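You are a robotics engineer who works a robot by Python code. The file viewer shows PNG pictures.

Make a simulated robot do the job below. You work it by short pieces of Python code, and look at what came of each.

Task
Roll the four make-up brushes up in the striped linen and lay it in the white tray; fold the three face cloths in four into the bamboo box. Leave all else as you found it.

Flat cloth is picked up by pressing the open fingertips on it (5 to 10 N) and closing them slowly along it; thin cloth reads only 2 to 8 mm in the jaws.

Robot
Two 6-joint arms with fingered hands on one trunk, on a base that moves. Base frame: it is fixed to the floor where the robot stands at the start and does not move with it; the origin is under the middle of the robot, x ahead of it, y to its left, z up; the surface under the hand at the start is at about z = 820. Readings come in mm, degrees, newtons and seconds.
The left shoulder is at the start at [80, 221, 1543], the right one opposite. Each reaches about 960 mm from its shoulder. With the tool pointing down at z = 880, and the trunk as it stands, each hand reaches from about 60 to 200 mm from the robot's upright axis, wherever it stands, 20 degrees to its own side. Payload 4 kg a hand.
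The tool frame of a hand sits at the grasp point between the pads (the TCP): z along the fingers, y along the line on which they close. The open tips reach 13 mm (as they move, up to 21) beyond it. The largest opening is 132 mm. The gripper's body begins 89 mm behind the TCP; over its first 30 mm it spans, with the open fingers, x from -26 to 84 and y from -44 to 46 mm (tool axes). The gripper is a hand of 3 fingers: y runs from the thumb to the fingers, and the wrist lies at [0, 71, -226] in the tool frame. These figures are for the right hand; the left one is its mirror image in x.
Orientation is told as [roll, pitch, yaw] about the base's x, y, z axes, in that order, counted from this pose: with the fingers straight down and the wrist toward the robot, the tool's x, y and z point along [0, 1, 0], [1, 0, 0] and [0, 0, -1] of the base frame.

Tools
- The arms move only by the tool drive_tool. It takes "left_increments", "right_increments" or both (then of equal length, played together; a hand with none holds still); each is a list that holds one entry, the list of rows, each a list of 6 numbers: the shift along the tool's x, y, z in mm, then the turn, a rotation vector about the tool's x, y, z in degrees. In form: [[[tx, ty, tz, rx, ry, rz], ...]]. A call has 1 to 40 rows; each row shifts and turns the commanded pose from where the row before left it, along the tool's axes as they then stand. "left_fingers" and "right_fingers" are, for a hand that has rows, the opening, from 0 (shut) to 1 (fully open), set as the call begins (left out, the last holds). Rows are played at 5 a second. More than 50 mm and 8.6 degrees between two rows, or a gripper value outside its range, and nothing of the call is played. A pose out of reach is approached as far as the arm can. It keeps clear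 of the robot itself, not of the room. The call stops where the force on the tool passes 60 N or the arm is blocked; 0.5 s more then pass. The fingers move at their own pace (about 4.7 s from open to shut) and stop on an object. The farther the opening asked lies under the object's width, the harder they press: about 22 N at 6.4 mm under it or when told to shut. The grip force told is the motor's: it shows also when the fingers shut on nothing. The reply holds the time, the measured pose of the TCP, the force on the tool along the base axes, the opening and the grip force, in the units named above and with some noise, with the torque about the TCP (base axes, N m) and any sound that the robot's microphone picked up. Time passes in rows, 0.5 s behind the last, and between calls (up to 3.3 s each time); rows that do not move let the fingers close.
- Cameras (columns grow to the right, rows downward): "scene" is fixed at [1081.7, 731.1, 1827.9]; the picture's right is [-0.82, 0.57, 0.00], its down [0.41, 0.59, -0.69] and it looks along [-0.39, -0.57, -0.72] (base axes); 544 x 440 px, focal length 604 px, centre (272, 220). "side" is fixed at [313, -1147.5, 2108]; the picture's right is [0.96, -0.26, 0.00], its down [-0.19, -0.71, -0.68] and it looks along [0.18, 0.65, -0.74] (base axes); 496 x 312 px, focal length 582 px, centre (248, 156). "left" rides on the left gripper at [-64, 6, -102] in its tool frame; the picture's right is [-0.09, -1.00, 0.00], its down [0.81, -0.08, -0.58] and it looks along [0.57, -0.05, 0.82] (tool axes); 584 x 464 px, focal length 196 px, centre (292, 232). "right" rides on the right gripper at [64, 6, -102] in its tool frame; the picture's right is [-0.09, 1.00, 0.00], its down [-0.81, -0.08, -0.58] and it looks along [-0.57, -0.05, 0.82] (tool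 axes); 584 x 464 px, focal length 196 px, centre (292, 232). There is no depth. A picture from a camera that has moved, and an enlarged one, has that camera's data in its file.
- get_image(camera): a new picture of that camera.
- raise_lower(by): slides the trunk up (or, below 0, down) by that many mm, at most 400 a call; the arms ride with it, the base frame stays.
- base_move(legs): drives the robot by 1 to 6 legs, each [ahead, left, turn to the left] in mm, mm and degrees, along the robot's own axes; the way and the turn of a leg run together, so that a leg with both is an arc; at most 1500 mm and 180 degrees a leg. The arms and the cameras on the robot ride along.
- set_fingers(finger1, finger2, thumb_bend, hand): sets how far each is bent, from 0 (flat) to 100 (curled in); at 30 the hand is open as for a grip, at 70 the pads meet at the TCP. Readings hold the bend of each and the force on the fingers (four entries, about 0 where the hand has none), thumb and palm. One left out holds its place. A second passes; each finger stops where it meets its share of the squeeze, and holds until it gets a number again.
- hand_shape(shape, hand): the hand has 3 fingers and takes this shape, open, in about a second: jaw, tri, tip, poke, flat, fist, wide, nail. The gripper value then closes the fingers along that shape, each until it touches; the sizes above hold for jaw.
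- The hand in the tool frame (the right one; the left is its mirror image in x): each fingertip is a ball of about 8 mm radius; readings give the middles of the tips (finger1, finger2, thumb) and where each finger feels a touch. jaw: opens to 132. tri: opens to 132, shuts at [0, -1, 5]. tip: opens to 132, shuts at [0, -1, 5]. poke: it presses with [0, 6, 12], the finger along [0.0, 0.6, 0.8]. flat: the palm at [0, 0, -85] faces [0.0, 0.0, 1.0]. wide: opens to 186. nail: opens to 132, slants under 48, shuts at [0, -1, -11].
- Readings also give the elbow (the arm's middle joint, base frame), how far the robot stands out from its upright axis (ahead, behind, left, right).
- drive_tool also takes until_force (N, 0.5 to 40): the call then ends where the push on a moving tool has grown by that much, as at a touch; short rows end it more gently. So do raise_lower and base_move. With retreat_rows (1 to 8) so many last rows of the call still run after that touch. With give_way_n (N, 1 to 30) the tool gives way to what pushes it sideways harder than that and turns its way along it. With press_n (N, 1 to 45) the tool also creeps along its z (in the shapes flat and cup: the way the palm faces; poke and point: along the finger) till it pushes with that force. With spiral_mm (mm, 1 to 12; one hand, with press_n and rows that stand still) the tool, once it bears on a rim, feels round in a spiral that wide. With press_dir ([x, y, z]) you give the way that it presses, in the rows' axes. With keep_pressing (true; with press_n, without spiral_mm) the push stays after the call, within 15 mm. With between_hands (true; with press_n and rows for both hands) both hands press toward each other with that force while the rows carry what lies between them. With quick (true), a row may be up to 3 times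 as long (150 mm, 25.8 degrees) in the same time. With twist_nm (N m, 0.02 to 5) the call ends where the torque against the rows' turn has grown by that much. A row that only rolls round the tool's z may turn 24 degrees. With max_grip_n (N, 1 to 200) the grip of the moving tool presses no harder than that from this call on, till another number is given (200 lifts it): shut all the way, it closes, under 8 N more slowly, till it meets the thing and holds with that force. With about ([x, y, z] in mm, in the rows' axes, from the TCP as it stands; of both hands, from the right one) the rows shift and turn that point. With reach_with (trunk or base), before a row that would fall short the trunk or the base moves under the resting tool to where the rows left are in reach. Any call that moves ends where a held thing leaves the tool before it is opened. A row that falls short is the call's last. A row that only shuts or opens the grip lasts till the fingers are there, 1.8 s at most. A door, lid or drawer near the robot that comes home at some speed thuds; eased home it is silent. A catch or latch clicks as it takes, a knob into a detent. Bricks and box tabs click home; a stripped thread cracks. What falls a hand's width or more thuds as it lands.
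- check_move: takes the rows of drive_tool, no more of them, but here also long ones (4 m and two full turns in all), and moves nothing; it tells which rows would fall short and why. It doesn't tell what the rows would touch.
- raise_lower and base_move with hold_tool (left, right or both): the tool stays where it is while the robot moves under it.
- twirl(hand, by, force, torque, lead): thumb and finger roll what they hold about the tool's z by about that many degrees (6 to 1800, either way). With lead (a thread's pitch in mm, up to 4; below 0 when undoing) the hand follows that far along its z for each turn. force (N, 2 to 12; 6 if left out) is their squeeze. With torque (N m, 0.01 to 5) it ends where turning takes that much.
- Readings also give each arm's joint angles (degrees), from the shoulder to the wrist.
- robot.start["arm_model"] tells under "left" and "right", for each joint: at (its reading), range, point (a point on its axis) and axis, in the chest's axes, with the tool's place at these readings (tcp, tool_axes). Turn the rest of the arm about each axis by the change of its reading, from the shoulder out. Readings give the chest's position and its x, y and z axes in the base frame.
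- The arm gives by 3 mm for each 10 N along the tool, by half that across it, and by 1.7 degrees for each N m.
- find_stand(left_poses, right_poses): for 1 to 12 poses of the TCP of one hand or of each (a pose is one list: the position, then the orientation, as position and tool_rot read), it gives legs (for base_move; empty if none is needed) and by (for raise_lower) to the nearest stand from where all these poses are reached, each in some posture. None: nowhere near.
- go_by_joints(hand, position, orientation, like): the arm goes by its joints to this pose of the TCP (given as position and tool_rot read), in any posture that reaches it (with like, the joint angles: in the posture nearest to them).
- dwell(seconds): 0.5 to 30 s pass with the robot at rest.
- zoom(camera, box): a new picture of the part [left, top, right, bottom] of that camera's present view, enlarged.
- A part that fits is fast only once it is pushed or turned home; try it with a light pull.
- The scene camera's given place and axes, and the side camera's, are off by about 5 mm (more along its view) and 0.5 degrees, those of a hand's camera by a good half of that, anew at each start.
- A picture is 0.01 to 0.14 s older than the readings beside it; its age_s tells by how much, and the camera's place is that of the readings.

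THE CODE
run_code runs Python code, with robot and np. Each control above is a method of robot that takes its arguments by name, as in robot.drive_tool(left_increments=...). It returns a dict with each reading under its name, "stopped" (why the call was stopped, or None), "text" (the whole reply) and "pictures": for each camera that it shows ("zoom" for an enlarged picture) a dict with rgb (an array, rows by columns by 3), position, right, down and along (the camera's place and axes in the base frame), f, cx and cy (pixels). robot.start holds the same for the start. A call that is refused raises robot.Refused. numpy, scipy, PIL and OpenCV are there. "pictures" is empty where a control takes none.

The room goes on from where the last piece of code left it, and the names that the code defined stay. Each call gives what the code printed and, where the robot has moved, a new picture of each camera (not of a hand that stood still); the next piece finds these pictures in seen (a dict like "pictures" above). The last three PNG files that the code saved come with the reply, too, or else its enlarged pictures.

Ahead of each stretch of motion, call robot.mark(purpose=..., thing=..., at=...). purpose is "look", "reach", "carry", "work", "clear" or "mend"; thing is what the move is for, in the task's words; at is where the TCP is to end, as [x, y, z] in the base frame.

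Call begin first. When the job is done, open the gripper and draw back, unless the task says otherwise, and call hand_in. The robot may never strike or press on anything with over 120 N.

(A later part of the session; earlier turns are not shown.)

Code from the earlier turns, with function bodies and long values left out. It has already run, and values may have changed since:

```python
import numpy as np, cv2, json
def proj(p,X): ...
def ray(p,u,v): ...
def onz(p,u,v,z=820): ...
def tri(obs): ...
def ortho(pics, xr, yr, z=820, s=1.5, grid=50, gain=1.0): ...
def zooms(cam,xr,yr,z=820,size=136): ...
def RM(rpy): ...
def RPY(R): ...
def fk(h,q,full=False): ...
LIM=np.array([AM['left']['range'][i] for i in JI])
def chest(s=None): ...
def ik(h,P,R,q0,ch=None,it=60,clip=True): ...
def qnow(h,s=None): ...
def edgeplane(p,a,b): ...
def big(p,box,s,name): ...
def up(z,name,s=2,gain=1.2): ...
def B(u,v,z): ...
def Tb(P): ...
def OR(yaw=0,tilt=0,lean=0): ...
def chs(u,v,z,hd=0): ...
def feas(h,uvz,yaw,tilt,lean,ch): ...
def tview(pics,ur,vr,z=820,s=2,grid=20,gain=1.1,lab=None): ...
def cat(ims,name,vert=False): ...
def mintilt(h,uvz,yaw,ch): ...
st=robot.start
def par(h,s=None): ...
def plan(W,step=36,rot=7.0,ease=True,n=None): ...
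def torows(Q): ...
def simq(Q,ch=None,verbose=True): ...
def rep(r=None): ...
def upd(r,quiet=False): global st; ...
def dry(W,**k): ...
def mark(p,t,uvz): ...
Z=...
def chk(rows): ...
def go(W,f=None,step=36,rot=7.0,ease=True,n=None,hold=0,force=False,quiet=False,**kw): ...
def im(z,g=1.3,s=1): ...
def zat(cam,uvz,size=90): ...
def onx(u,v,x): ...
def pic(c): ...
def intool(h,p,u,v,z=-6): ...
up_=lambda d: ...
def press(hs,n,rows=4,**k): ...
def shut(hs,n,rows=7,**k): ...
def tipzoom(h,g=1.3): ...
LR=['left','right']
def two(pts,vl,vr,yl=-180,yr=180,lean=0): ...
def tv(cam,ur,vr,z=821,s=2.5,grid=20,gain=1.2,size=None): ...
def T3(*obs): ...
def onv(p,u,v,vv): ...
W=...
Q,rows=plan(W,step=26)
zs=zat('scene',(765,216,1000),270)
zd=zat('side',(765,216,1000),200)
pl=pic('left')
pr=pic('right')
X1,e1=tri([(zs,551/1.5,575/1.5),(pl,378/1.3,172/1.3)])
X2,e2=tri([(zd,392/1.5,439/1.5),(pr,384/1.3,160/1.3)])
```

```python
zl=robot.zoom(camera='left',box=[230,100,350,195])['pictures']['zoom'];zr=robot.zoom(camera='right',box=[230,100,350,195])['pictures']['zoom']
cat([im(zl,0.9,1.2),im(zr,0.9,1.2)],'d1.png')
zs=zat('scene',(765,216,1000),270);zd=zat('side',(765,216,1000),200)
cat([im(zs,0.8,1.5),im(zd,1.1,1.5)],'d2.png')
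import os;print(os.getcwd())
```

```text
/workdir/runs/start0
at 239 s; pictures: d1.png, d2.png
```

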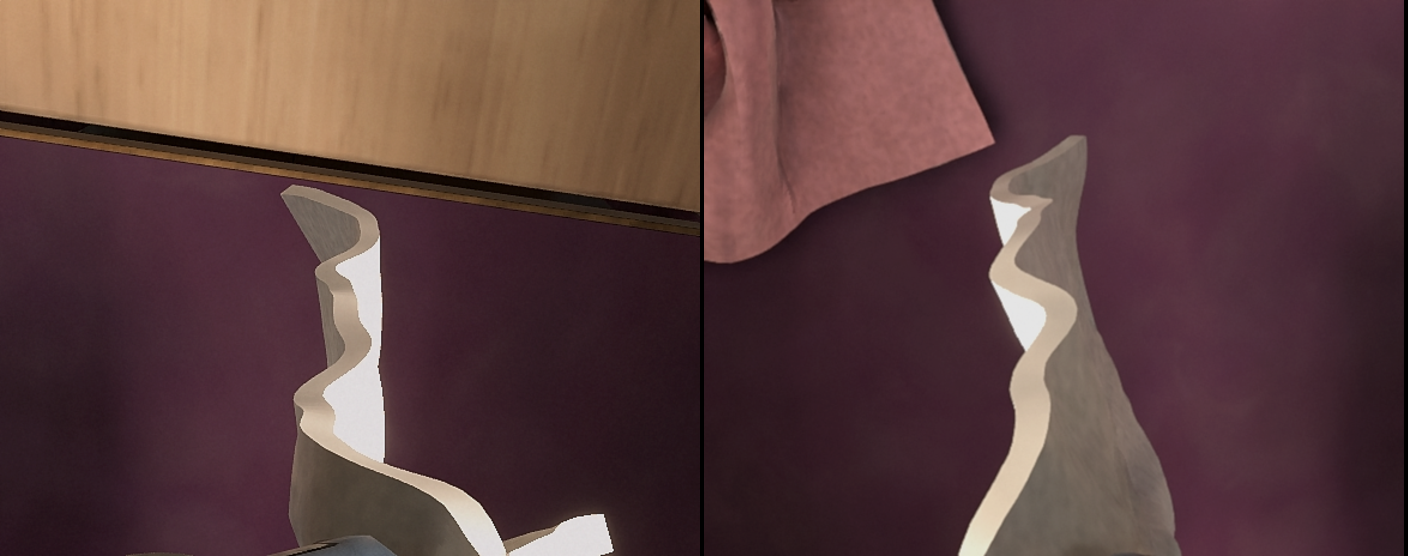

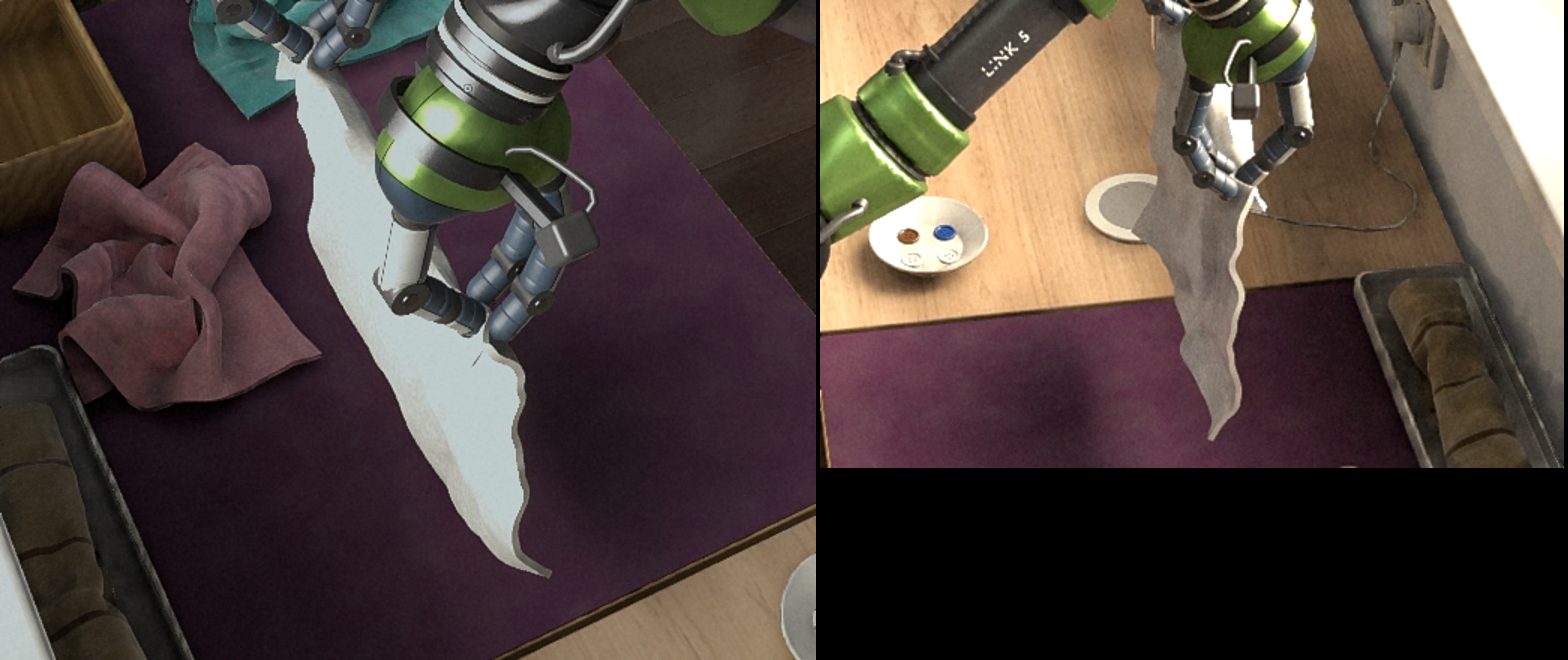

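```python
X1,e1=tri([(zs,550/1.5,574/1.5),(zd,313/1.5,232/1.5),(zl,286/1.2,189/1.2)]);X2,e2=tri([(zd,392/1.5,439/1.5),(zr,(1078-705)/1.2,138/1.2)])
print(Tb(X1).round(0),np.round(e1,1),Tb(X2).round(0),np.round(e2,1),np.linalg.norm(X1-X2))
X1,e1=tri([(zs,550/1.5,574/1.5),(zd,313/1.5,232/1.5)]);print(Tb(X1).round(0),e1)
r=robot.check_move(left_increments=[[Z]]);print(st['left_force'],st['right_force'])
```

```text
[742. 342. 904.] [2.2 0.8 1.9] [755.  79. 906.] [1.7 1.7] 263.797838465751
[742. 344. 904.] [1.0640963343504821, 1.064096334350473]
[-0.4, -0.8, -0.9] [0.7, 1.5, 0.3]
at 239 s; pictures: scene, side
```

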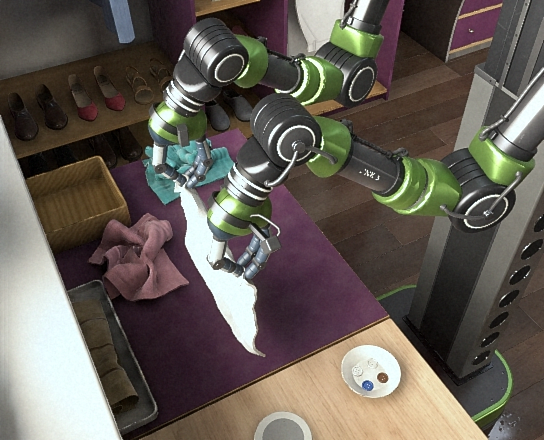

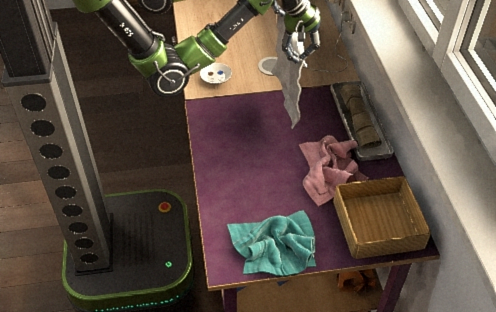

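```python
ch=chs(178,20,1542)
for p in [(735,1066),(675,1042),(610,990),(565,942),(640,905),(690,845)]:
    print(p,[ (feas(h,(p[0],v,p[1]),y,0,0,ch)[0],feas(h,(p[0],v,p[1]),y,0,0,ch)[1].round(0).tolist()) for h,v,y in [('left',131,-178),('right',-91,171)]])
print(LIM)
for zc in (1542,1450,1380,1330):
  ch=chs(178,20,zc)
  print(zc,[(p,feas('right',p[:3],p[3],0,p[4],ch)[0]) for p in [(650,20,838,90,0),(650,20,1010,90,0),(928,-120,1000,90,-10),(928,-300,845,90,-25)]])
```

```text
(735, 1066) [(np.True_, [-15.0, 9.0, 106.0, -11.0, -77.0, -164.0]), (np.True_, [-17.0, 9.0, 106.0, -16.0, -79.0, -157.0])]
(675, 1042) [(np.True_, [-18.0, -1.0, 114.0, -13.0, -75.0, -161.0]), (np.True_, [-19.0, -0.0, 113.0, -18.0, -77.0, -154.0])]
(610, 990) [(np.True_, [-22.0, -12.0, 116.0, -16.0, -68.0, -155.0]), (np.True_, [-23.0, -11.0, 115.0, -21.0, -70.0, -147.0])]
(565, 942) [(np.True_, [-25.0, -19.0, 114.0, -20.0, -60.0, -148.0]), (np.True_, [-27.0, -18.0, 113.0, -25.0, -64.0, -139.0])]
(640, 905) [(np.True_, [-20.0, -8.0, 98.0, -17.0, -54.0, -153.0]), (np.True_, [-21.0, -7.0, 97.0, -23.0, -57.0, -143.0])]
(690, 845) [(np.True_, [-17.0, 1.0, 78.0, -18.0, -43.0, -151.0]), (np.True_, [-19.0, 2.0, 77.0, -24.0, -46.0, -141.0])]
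[[-107.  107.]
 [ -66.  124.]
 [   2.  147.]
 [-164.  164.]
 [-115.  115.]
 [-172.  172.]]
1542 [((650, 20, 838, 90, 0), np.True_), ((650, 20, 1010, 90, 0), np.False_), ((928, -120, 1000, 90, -10), np.False_), ((928, -300, 845, 90, -25), np.False_)]
1450 [((650, 20, 838, 90, 0), np.True_), ((650, 20, 1010, 90, 0), np.False_), ((928, -120, 1000, 90, -10), np.False_), ((928, -300, 845, 90, -25), np.False_)]
1380 [((650, 20, 838, 90, 0), np.False_), ((650, 20, 1010, 90, 0), np.False_), ((928, -120, 1000, 90, -10), np.True_), ((928, -300, 845, 90, -25), np.False_)]
1330 [((650, 20, 838, 90, 0), np.False_), ((650, 20, 1010, 90, 0), np.False_), ((928, -120, 1000, 90, -10), np.True_), ((928, -300, 845, 90, -25), np.False_)]
at 239 s; pictures: none, as the robot has not moved
```

```python
mark('carry','grey face cloth to the free middle of the table',(764,-122,1141))
upd(robot.base_move(legs=[[0,-226,0]]))
print(st['text'][-700:])
```

```text
t 241.5 stopped: None | chest [ 181.  -14. 1542.]
  left [ 764.3   99.2 1142.2 -177.9   -0.3    0.1] F [-0.7, -0.9, -0.7] w 1.1 g 21.5 ff [0.1, 0.1, 0.0, 0.1, 0.1] q [-14.0, 18.0, 109.0, -10.0, -88.0, -167.0]
  right [ 763.6 -122.6 1141.4  171.    -0.3    0.1] F [0.2, 1.1, 0.1] w 0.4 g 21.4 ff [0.0, 0.0, 0.0, 0.1, 0.1] q [-16.0, 18.0, 108.0, -16.0, -89.0, -160.0]
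 -205.6, 1141.4]
right_tool_rot: [-0.1, -0.3, 164.7]
right_force: [0.2, 1.1, 0.1]
right_ft_torque: [0.0, 0.0, 0.03]
right_gripper_width: 0.4
right_finger_force: 21.4
right_shape: jaw
right_bend: [71.0, 71.0, 71.0]
right_finger forces: [0.0, 0.0, 0.0, 0.1, 0.1, 0.0]
right_fingertips: [[12.4, 7.1, 4.0], [-11.5, 5.9, 4.6], [0.3, -7.8, 3.6]]
right_joint angles: [-16.1, 18.2, 0.0, 107.9, -15.5, -89.0, -160.1]
right_elbow: [380.0, -238.0, 1198.0]
trunk travel left (down, up): [-795.0, 45.0]
robot x, y, heading: [175.8, -36.6, -6.8]
stands out: [640.0, 290.0, 310.0, 310.0]
chest position: [178.7, -33.8, 1542.0]
chest axes: [[0.9935, -0.114, -0.0027], [0.114, 0.9935, -0.0008], [0.0028, 0.0005, 1.0]]
at 242 s; pictures: scene, right, left, side
```

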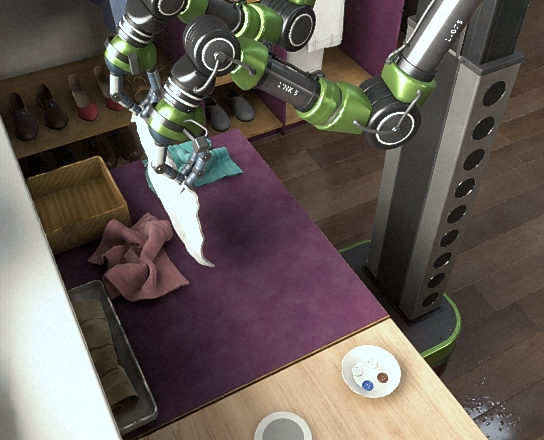

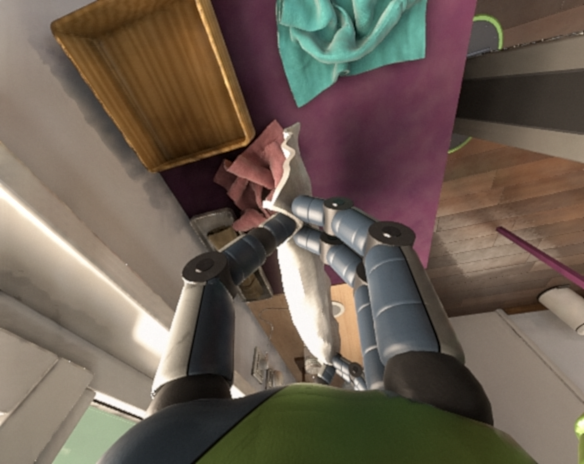

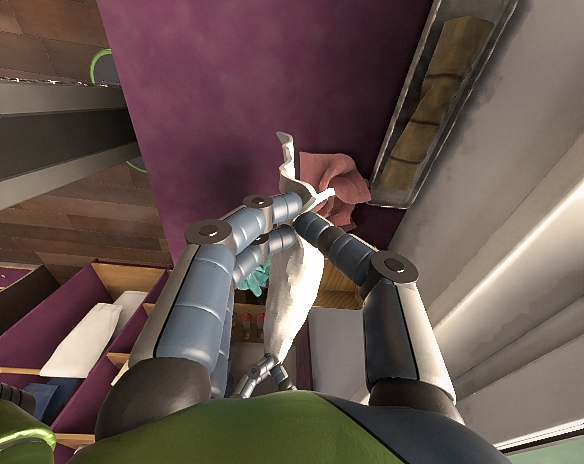

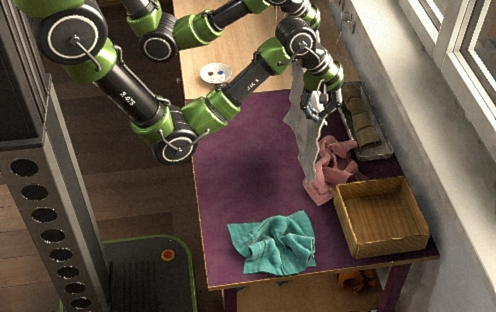

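```python
VL,VR=106,-115
W=two([(738,1072,0),(680,1043,0),(615,992,0),(568,944,0)],VL,VR,yl=-178,yr=171)
mark('work','grey face cloth: lay the lower half',(568,VR,944))
r=go(W,step=22)
cat([tv('scene',(540,780),(-180,160),z=824,s=2.2,gain=1.1),tv('side',(540,780),(-180,160),z=824,s=2.2,gain=1.2)],'a.png')
cat([im(pic('left'),1.2,1.3),im(pic('right'),1.2,1.3)],'b.png')
```

```text
t 245.7 stopped: None | chest [ 178.  -15. 1542.]
  left [ 567.2  105.4  944.  -177.9    0.    -0.1] F [-0.3, -0.4, 0.0] w 1.1 g 22.0 ff [0.0, 0.0, 0.0, 0.0, 0.0] q [-23.0, -19.0, 114.0, -18.0, -60.0, -150.0]
  right [ 567.6 -115.4  943.8  171.1    0.1   -0.1] F [0.9, 1.1, 0.9] w 0.4 g 22.5 ff [0.0, 0.1, 0.0, 0.0, 0.0] q [-29.0, -16.0, 112.0, -26.0, -65.0, -138.0]
at 246 s; pictures: scene, right, left, side, a.png, b.png
```

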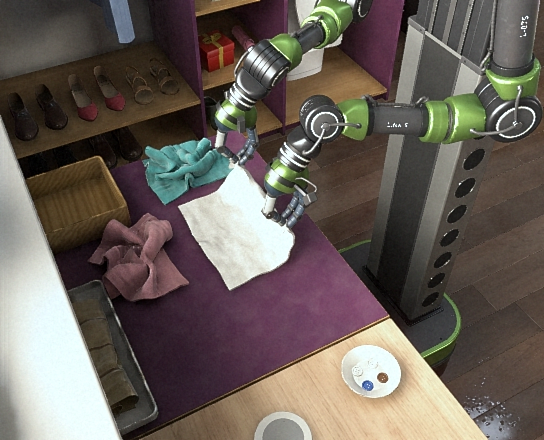

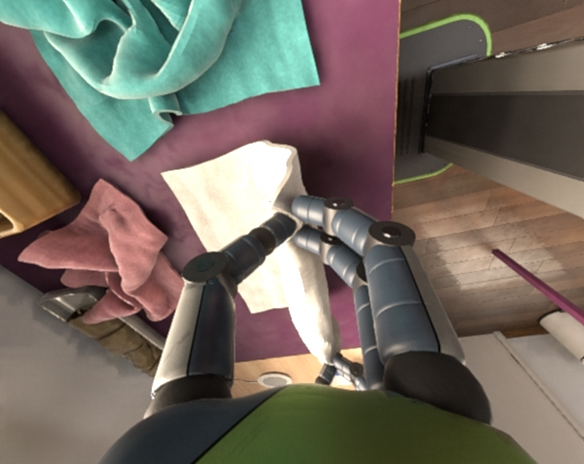

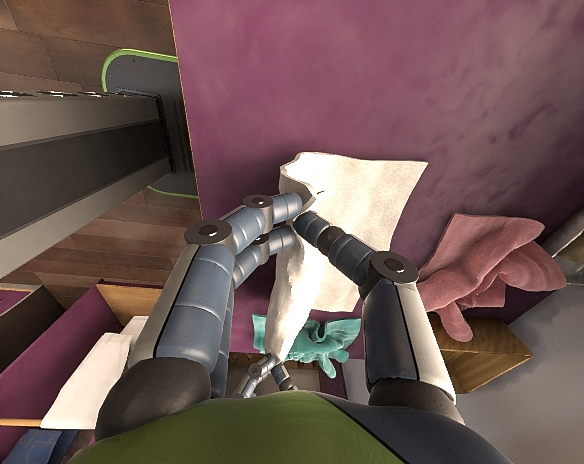

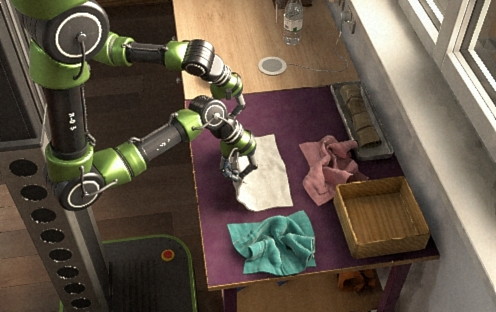

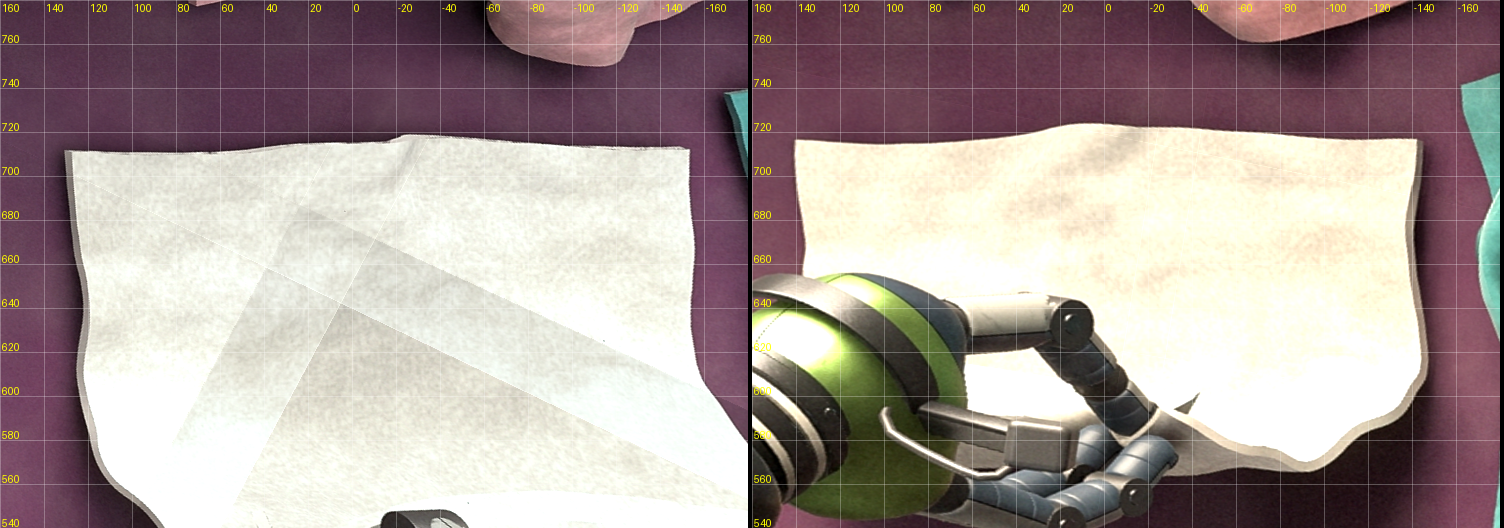

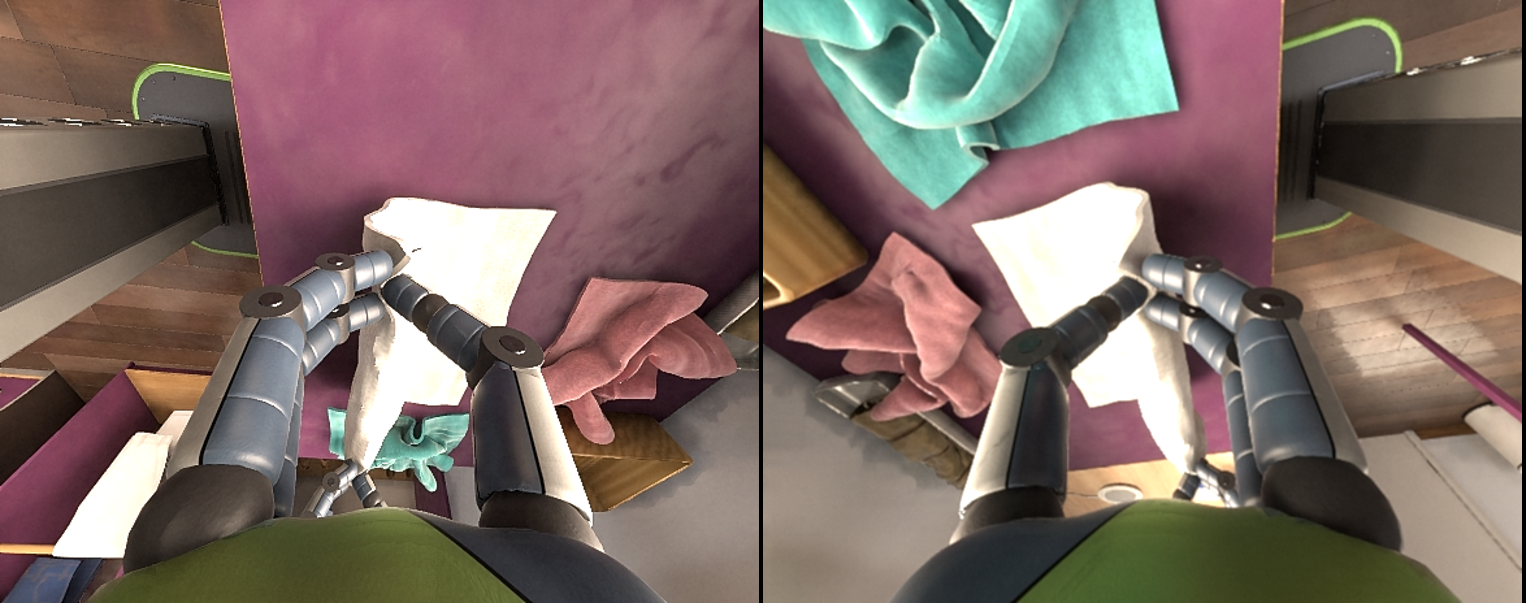

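```python
W={'left':[(600,105.5,930,-178,0,0),(650,105.5,900,-178,0,0),(684,105.5,862,-178,0,0)],
   'right':[(600,-117,930,171,0,0),(650,-120,900,171,0,0),(684,-122,862,171,0,0)]}
mark('work','grey face cloth: first fold',(684,-122,862))
r=go(W,step=20)
cat([im(zat('scene',(650,-8,835),190),0.9,1.5),im(zat('side',(650,-8,835),130),1.0,1.5)],'a.png')
cat([im(pic('left'),0.9,1.3),im(pic('right'),0.9,1.3)],'b.png')
```

```text
t 248.0 stopped: None | chest [ 180.  -15. 1542.]
  left [ 684.4  105.1  862.7 -177.9   -0.1   -0.2] F [-1.0, -2.4, 0.2] w 1.1 g 22.3 ff [0.1, 0.0, 0.0, 0.0, 0.1] q [-16.0, -1.0, 84.0, -16.0, -46.0, -154.0]
  right [ 683.8 -121.9  862.2  171.    -0.    -0.1] F [0.5, 2.3, 0.3] w 0.4 g 22.2 ff [0.0, 0.1, 0.0, 0.0, 0.0] q [-20.0, 1.0, 82.0, -24.0, -49.0, -141.0]
at 248 s; pictures: scene, right, left, side, a.png, b.png
```

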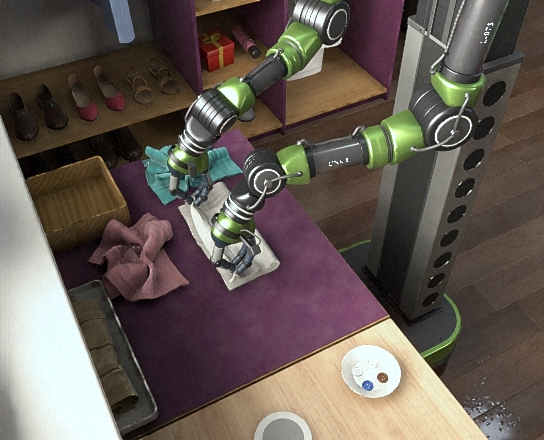

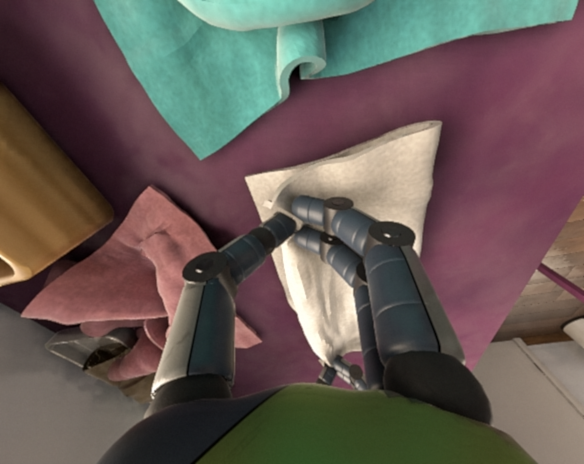

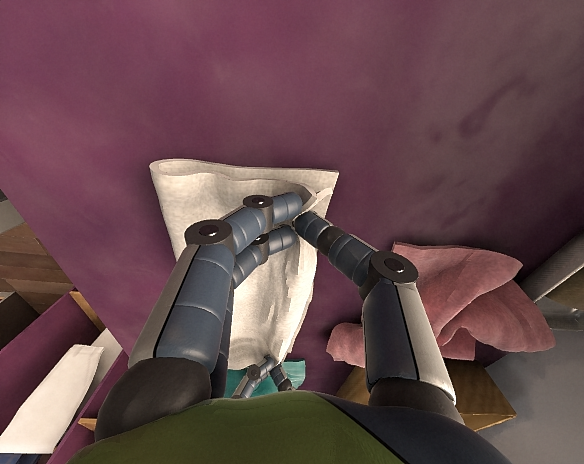

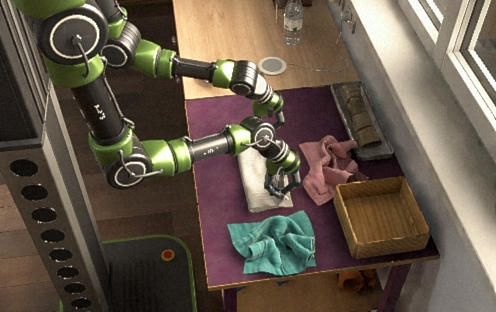

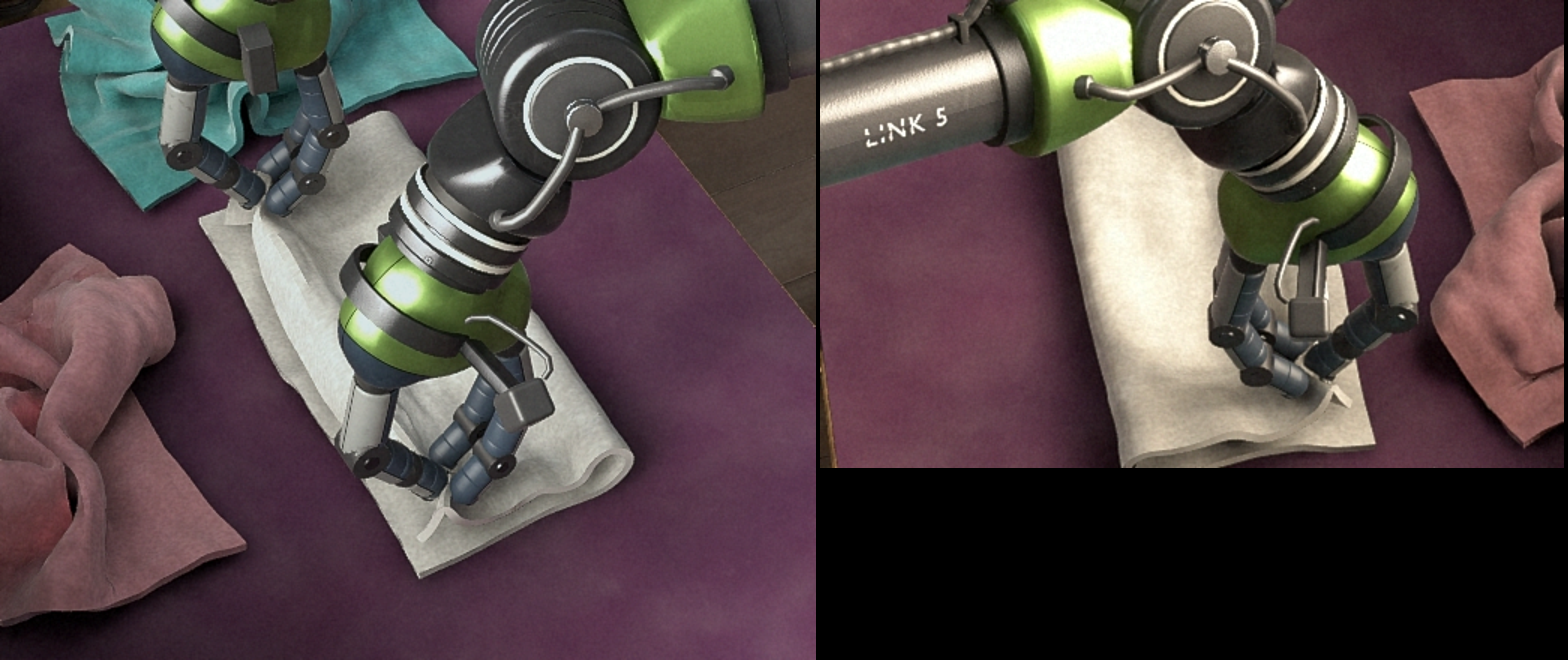

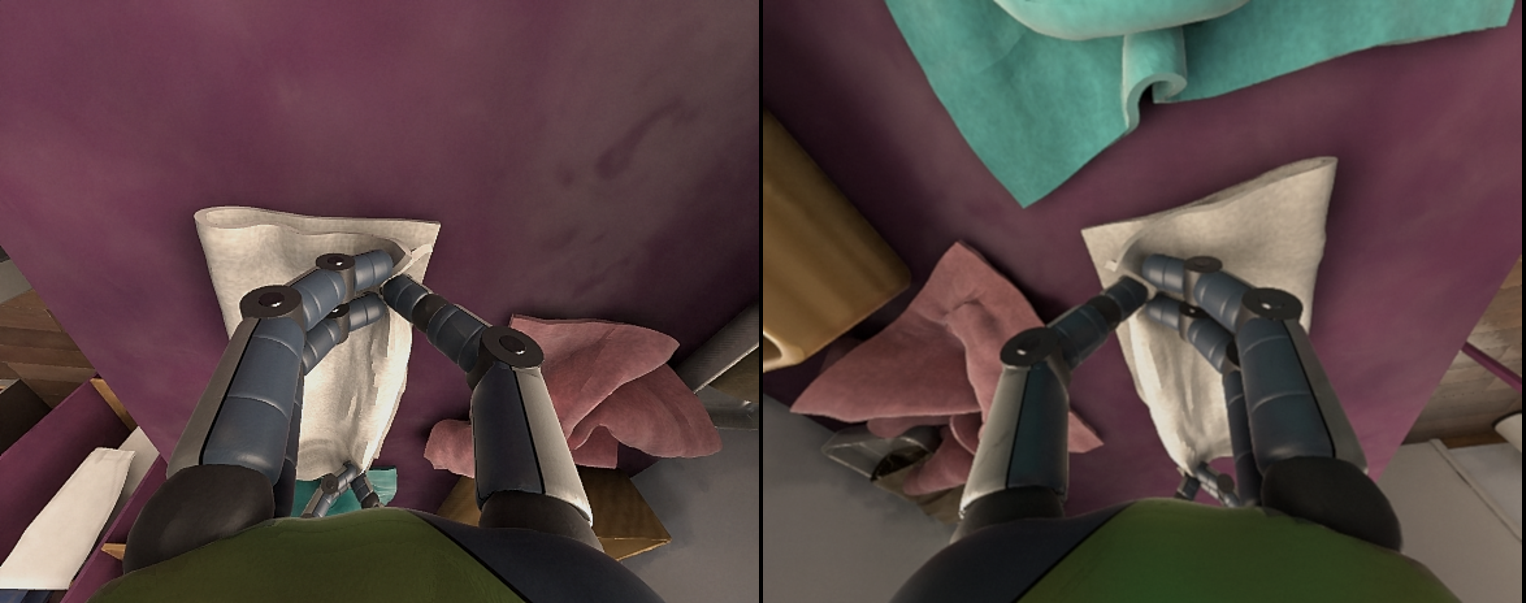

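```python
W={'left':[(684,105.5,843,-178,0,0)],'right':[(684,-122,843,171,0,0)]}
mark('work','grey face cloth: first fold',(684,-122,843))
r=go(W,step=12)
mark('clear','grey face cloth',(684,-122,843))
upd(robot.drive_tool(left_increments=[[Z]*5],right_increments=[[Z]*5],left_fingers=30/132,right_fingers=30/132,press_n=2.5))
cat([im(zat('scene',(650,-8,835),190),0.9,1.5),im(zat('side',(650,-8,835),130),1.0,1.5)],'a.png')
cat([tipzoom('left'),tipzoom('right')],'b.png')
```

```text
t 249.2 stopped: None | chest [ 180.  -15. 1542.]
  left [ 684.4  105.5  843.1 -178.     0.2    0.2] F [-1.1, -1.8, 1.8] w 1.1 g 21.8 ff [0.1, 0.0, 0.1, 0.1, 0.0] q [-16.0, 0.0, 80.0, -18.0, -42.0, -153.0]
  right [ 685.  -121.8  843.7  171.1    0.1   -0.1] F [1.0, 1.6, 2.5] w 0.4 g 21.9 ff [0.0, 0.1, 0.0, 0.0, 0.0] q [-20.0, 2.0, 78.0, -25.0, -46.0, -140.0]
t 251.4 stopped: None | chest [ 180.  -15. 1542.]
  left [ 684.   105.4  841.3 -178.     0.1    0.3] F [-0.6, 0.5, 0.7] w 30.6 g 0.0 ff [0.0, 0.1, 0.0, 0.0, 0.0] q [-16.0, 0.0, 79.0, -18.0, -42.0, -152.0]
  right [ 684.3 -122.   842.4  171.     0.1    0.3] F [0.3, 0.1, 1.8] w 30.6 g 0.0 ff [0.0, 0.1, 0.0, 0.0, 0.1] q [-20.0, 2.0, 78.0, -25.0, -46.0, -140.0]
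at 252 s; pictures: scene, right, left, side, a.png, b.png
```

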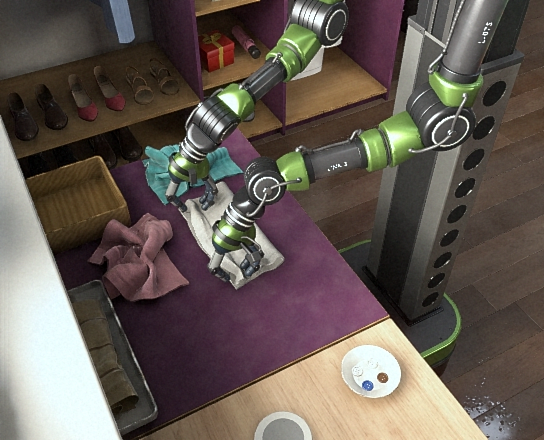

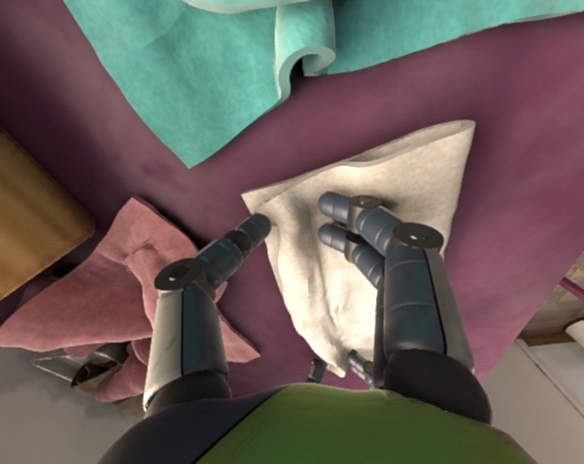

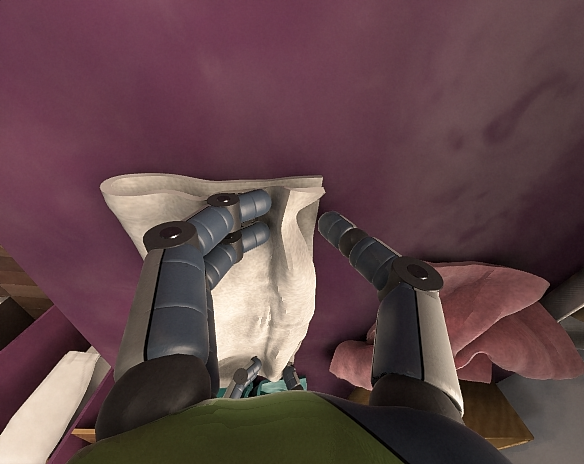

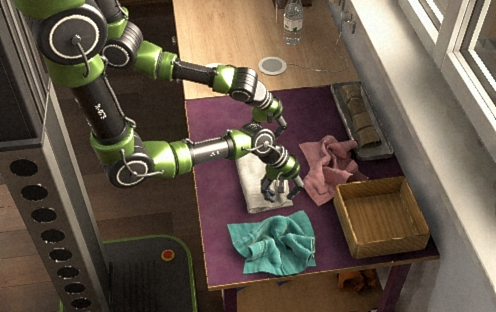

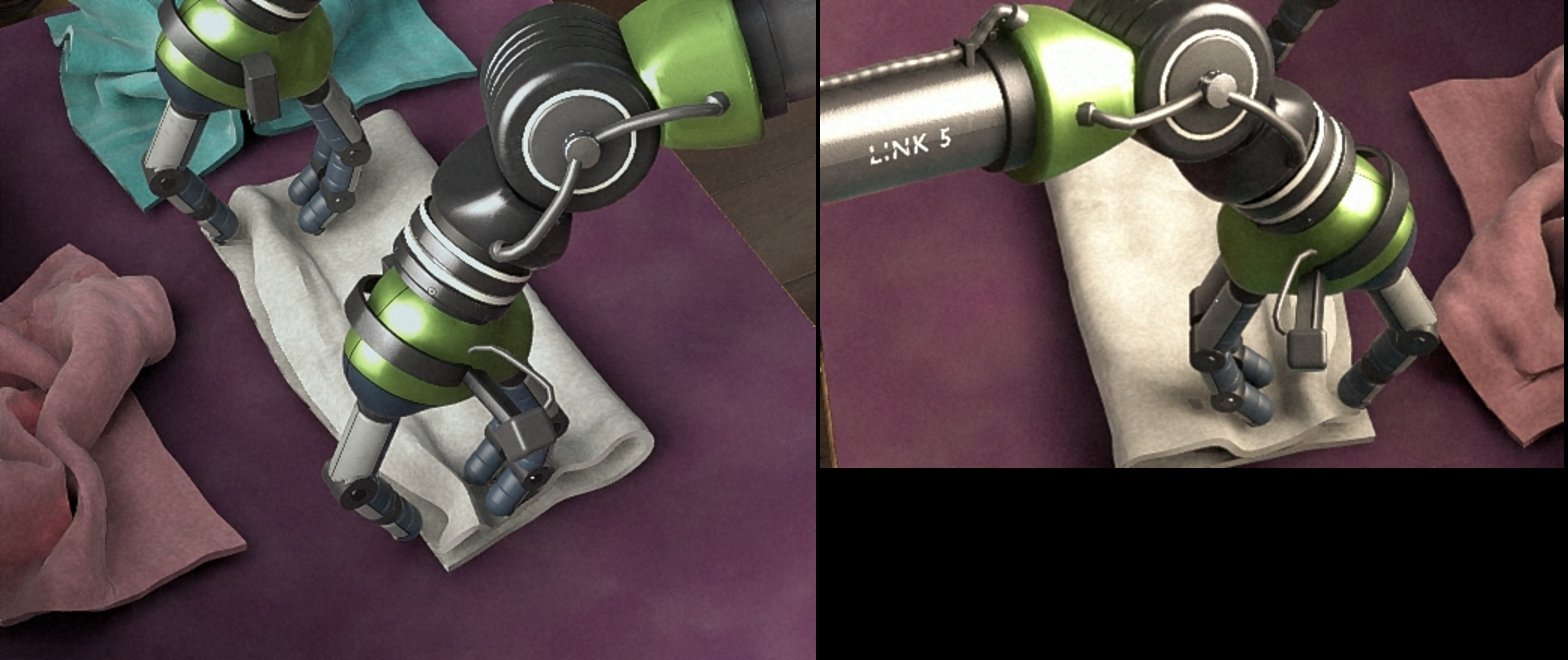

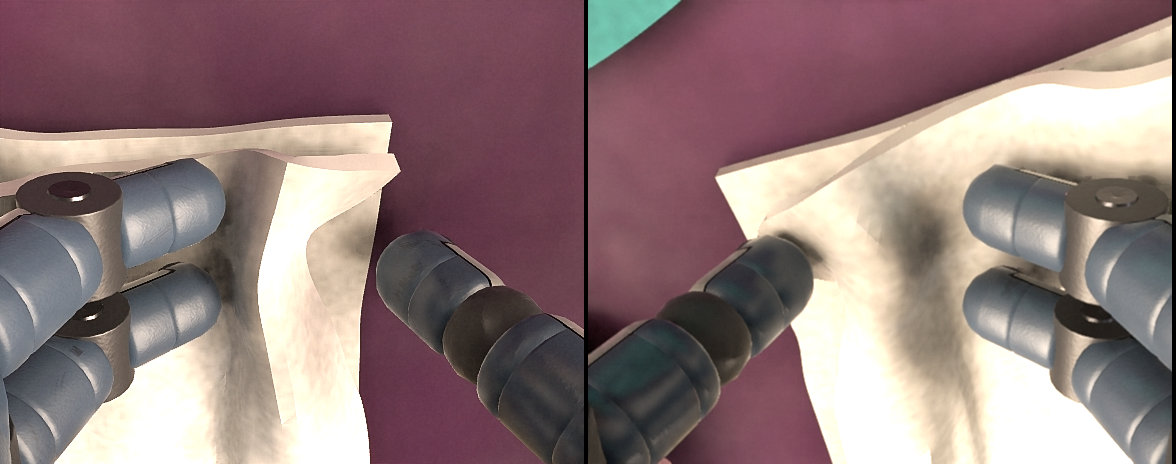

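```python
W={'left':[(685,106,868,-178,0,0),(715,170,915,-176,0,0),(750,215,935,-170,0,0)],
   'right':[(684,-121,868,169,0,0),(660,-60,900,128,0,0),(640,-8,892,90,0,0)]}
Q,rows=plan(W,step=30,rot=7.8)
if simq(Q):
    mark('reach','grey face cloth, middle of the strip',(640,-8,892))
    r=go(W,step=30,rot=7.8)
    cat([tv('scene',(540,740),(-180,160),z=828,s=2.2,gain=0.9),tv('side',(540,740),(-180,160),z=828,s=2.2,gain=1.0)],'a.png')
    cat([tv('right',(540,740),(-180,160),z=828,s=2.2,gain=0.9),tv('left',(540,740),(-180,160),z=828,s=2.2,gain=0.9)],'b.png')
```

```text
left 14 rows; margins [ 91.  66.  57. 147.  60.   3.] err 0.0 end [  -0.    7.   87.   -8.  -55. -167.] maxstep 3.0
right 14 rows; margins [ 69.  67.  62. 124.   8.  32.] err 0.0 end [ -38.   18.   64.  -32. -107.  -55.] maxstep 9.0
t 255.9 stopped: None | chest [ 181.  -14. 1542.]
  left [ 750.7  214.5  934.4 -170.4   -0.1   -0. ] F [-1.2, 0.2, -0.3] w 30.6 g 0.0 ff [0.0, 0.0, 0.0, 0.0, 0.0] q [-0.0, 6.0, 88.0, -8.0, -55.0, -168.0]
  right [639.7  -8.4 891.3  90.1  -0.1  -0.2] F [0.5, 0.3, 0.9] w 30.6 g 0.1 ff [0.1, 0.0, 0.0, 0.1, 0.0] q [-38.0, 18.0, 66.0, -32.0, -108.0, -55.0]
at 256 s; pictures: scene, right, left, side, a.png, b.png
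```

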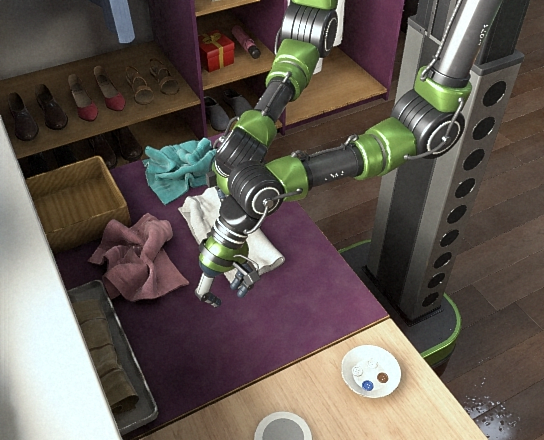

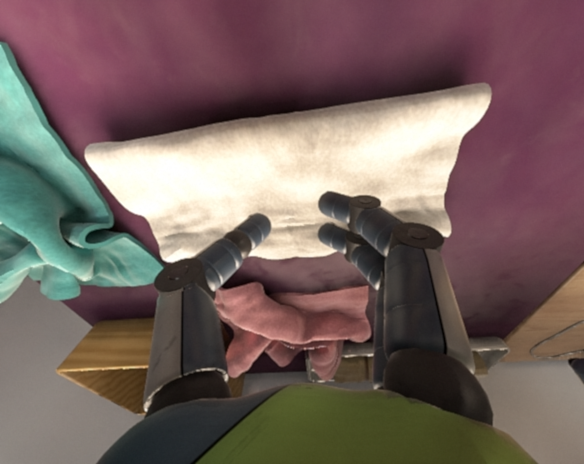

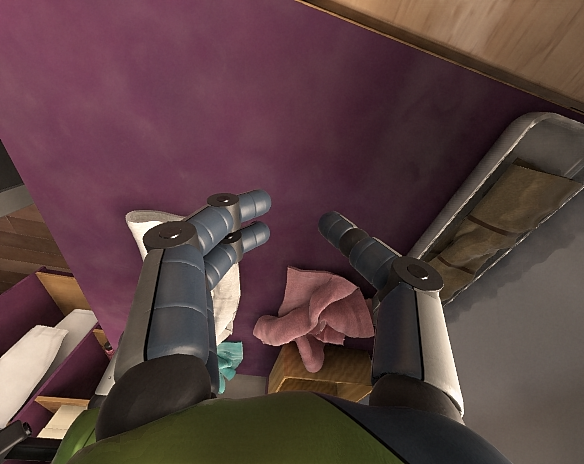

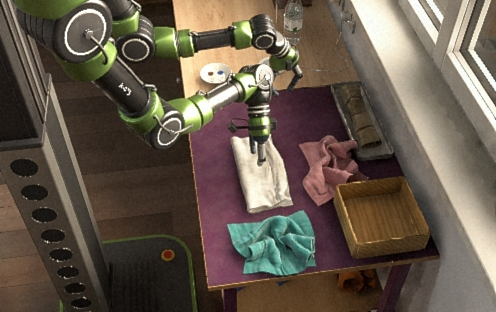

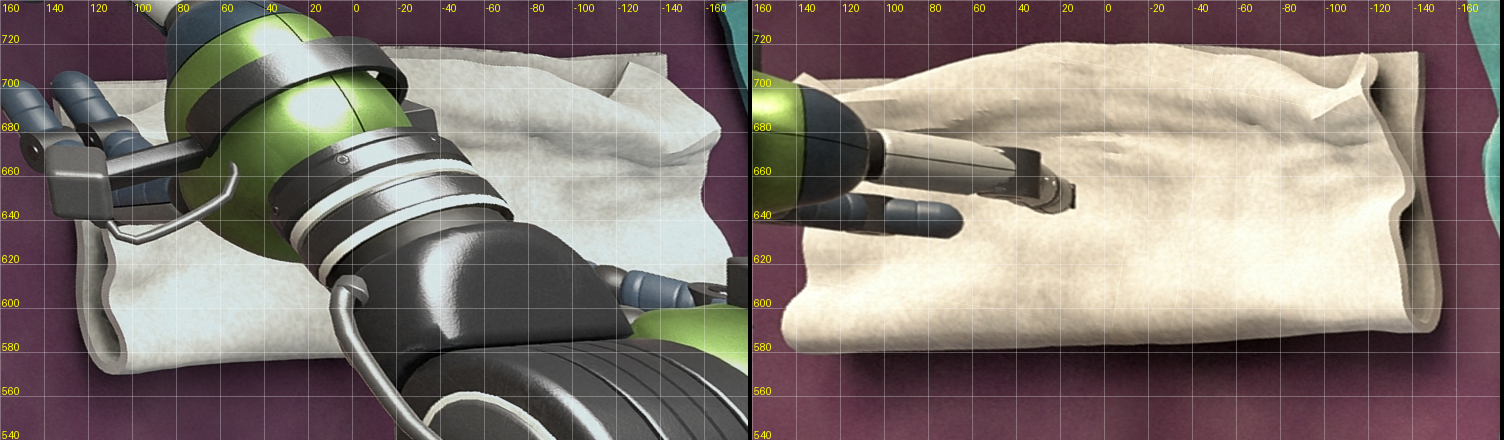

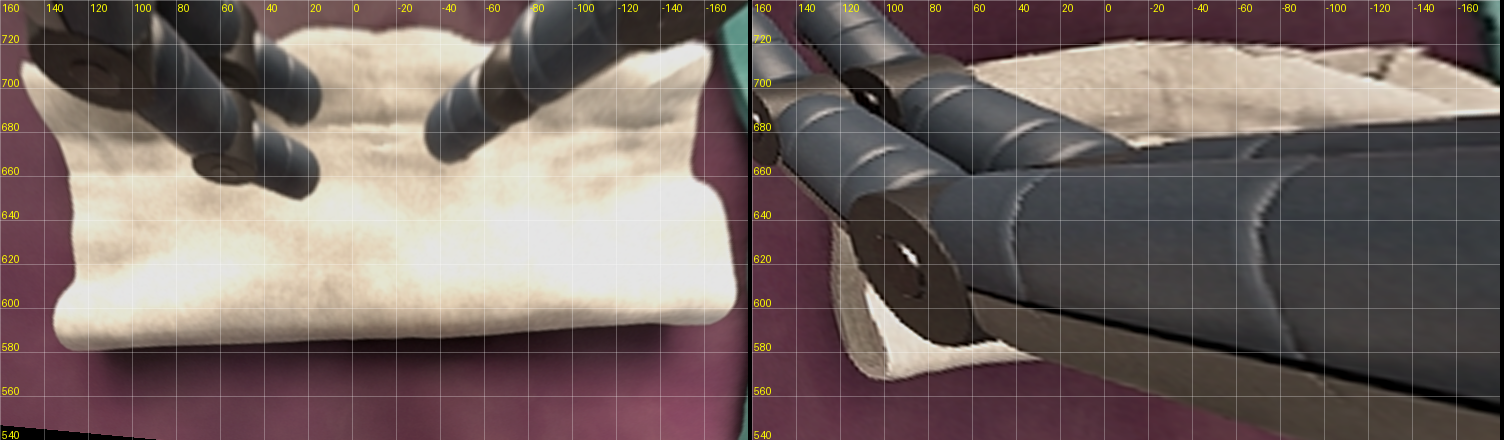

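```python
mark('reach','grey face cloth, middle of the strip',(645,-12,842))
r=go({'right':[(645,-12,844,92,0,0)]},f={'right':46},step=14)
press(['right'],8,rows=2)
shut(['right'],8,rows=8)
cat([im(zat('scene',(650,-8,835),190),0.9,1.5),im(zat('side',(650,-8,835),130),1.0,1.5)],'a.png')
cat([im(pic('right'),0.9,1.3),im(zat('left',(650,-8,835),200),0.9,1.3)],'b.png')
```

```text
t 257.3 stopped: None | chest [ 181.  -14. 1542.]
  left [ 750.7  214.6  934.3 -170.4   -0.1   -0. ] F [-0.9, 0.1, -0.3] w 30.6 g 0.1 ff [0.0, 0.0, 0.0, 0.1, 0.1] q [-0.0, 6.0, 88.0, -8.0, -55.0, -168.0]
  right [645.7 -11.7 844.   91.6  -0.2  -0. ] F [0.4, -0.5, 0.8] w 46.1 g 0.1 ff [0.0, 0.0, 0.0, 0.0, 0.1] q [-38.0, 21.0, 53.0, -32.0, -98.0, -52.0]
t 258.1 stopped: None | chest [ 180.  -14. 1542.]
  left [ 750.4  214.5  934.5 -170.4   -0.1   -0. ] F [-1.1, 0.1, -0.1] w 30.6 g 0.1 ff [0.1, 0.1, 0.1, 0.0, 0.1] q [-0.0, 6.0, 88.0, -8.0, -55.0, -168.0]
  right [645.5 -11.6 840.6  91.7  -0.2   0.1] F [-0.5, 0.4, 2.5] w 46.1 g 0.0 ff [0.0, 0.1, 0.1, 0.1, 0.1] q [-38.0, 21.0, 52.0, -32.0, -97.0, -51.0]
t 262.1 stopped: None | chest [ 180.  -14. 1542.]
  left [ 750.5  214.6  934.5 -170.4   -0.1   -0. ] F [-1.1, 0.4, -0.2] w 30.6 g 0.1 ff [0.0, 0.0, 0.1, 0.1, 0.0] q [-0.0, 6.0, 88.0, -8.0, -55.0, -168.0]
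  right [646.4 -10.1 839.1  91.7  -0.1   0.2] F [0.7, 0.5, 7.9] w 5.4 g 21.9 ff [0.1, 0.0, 0.0, 0.0, 0.0] q [-38.0, 21.0, 51.0, -32.0, -97.0, -51.0]
at 262 s; pictures: scene, right, side, a.png, b.png
```

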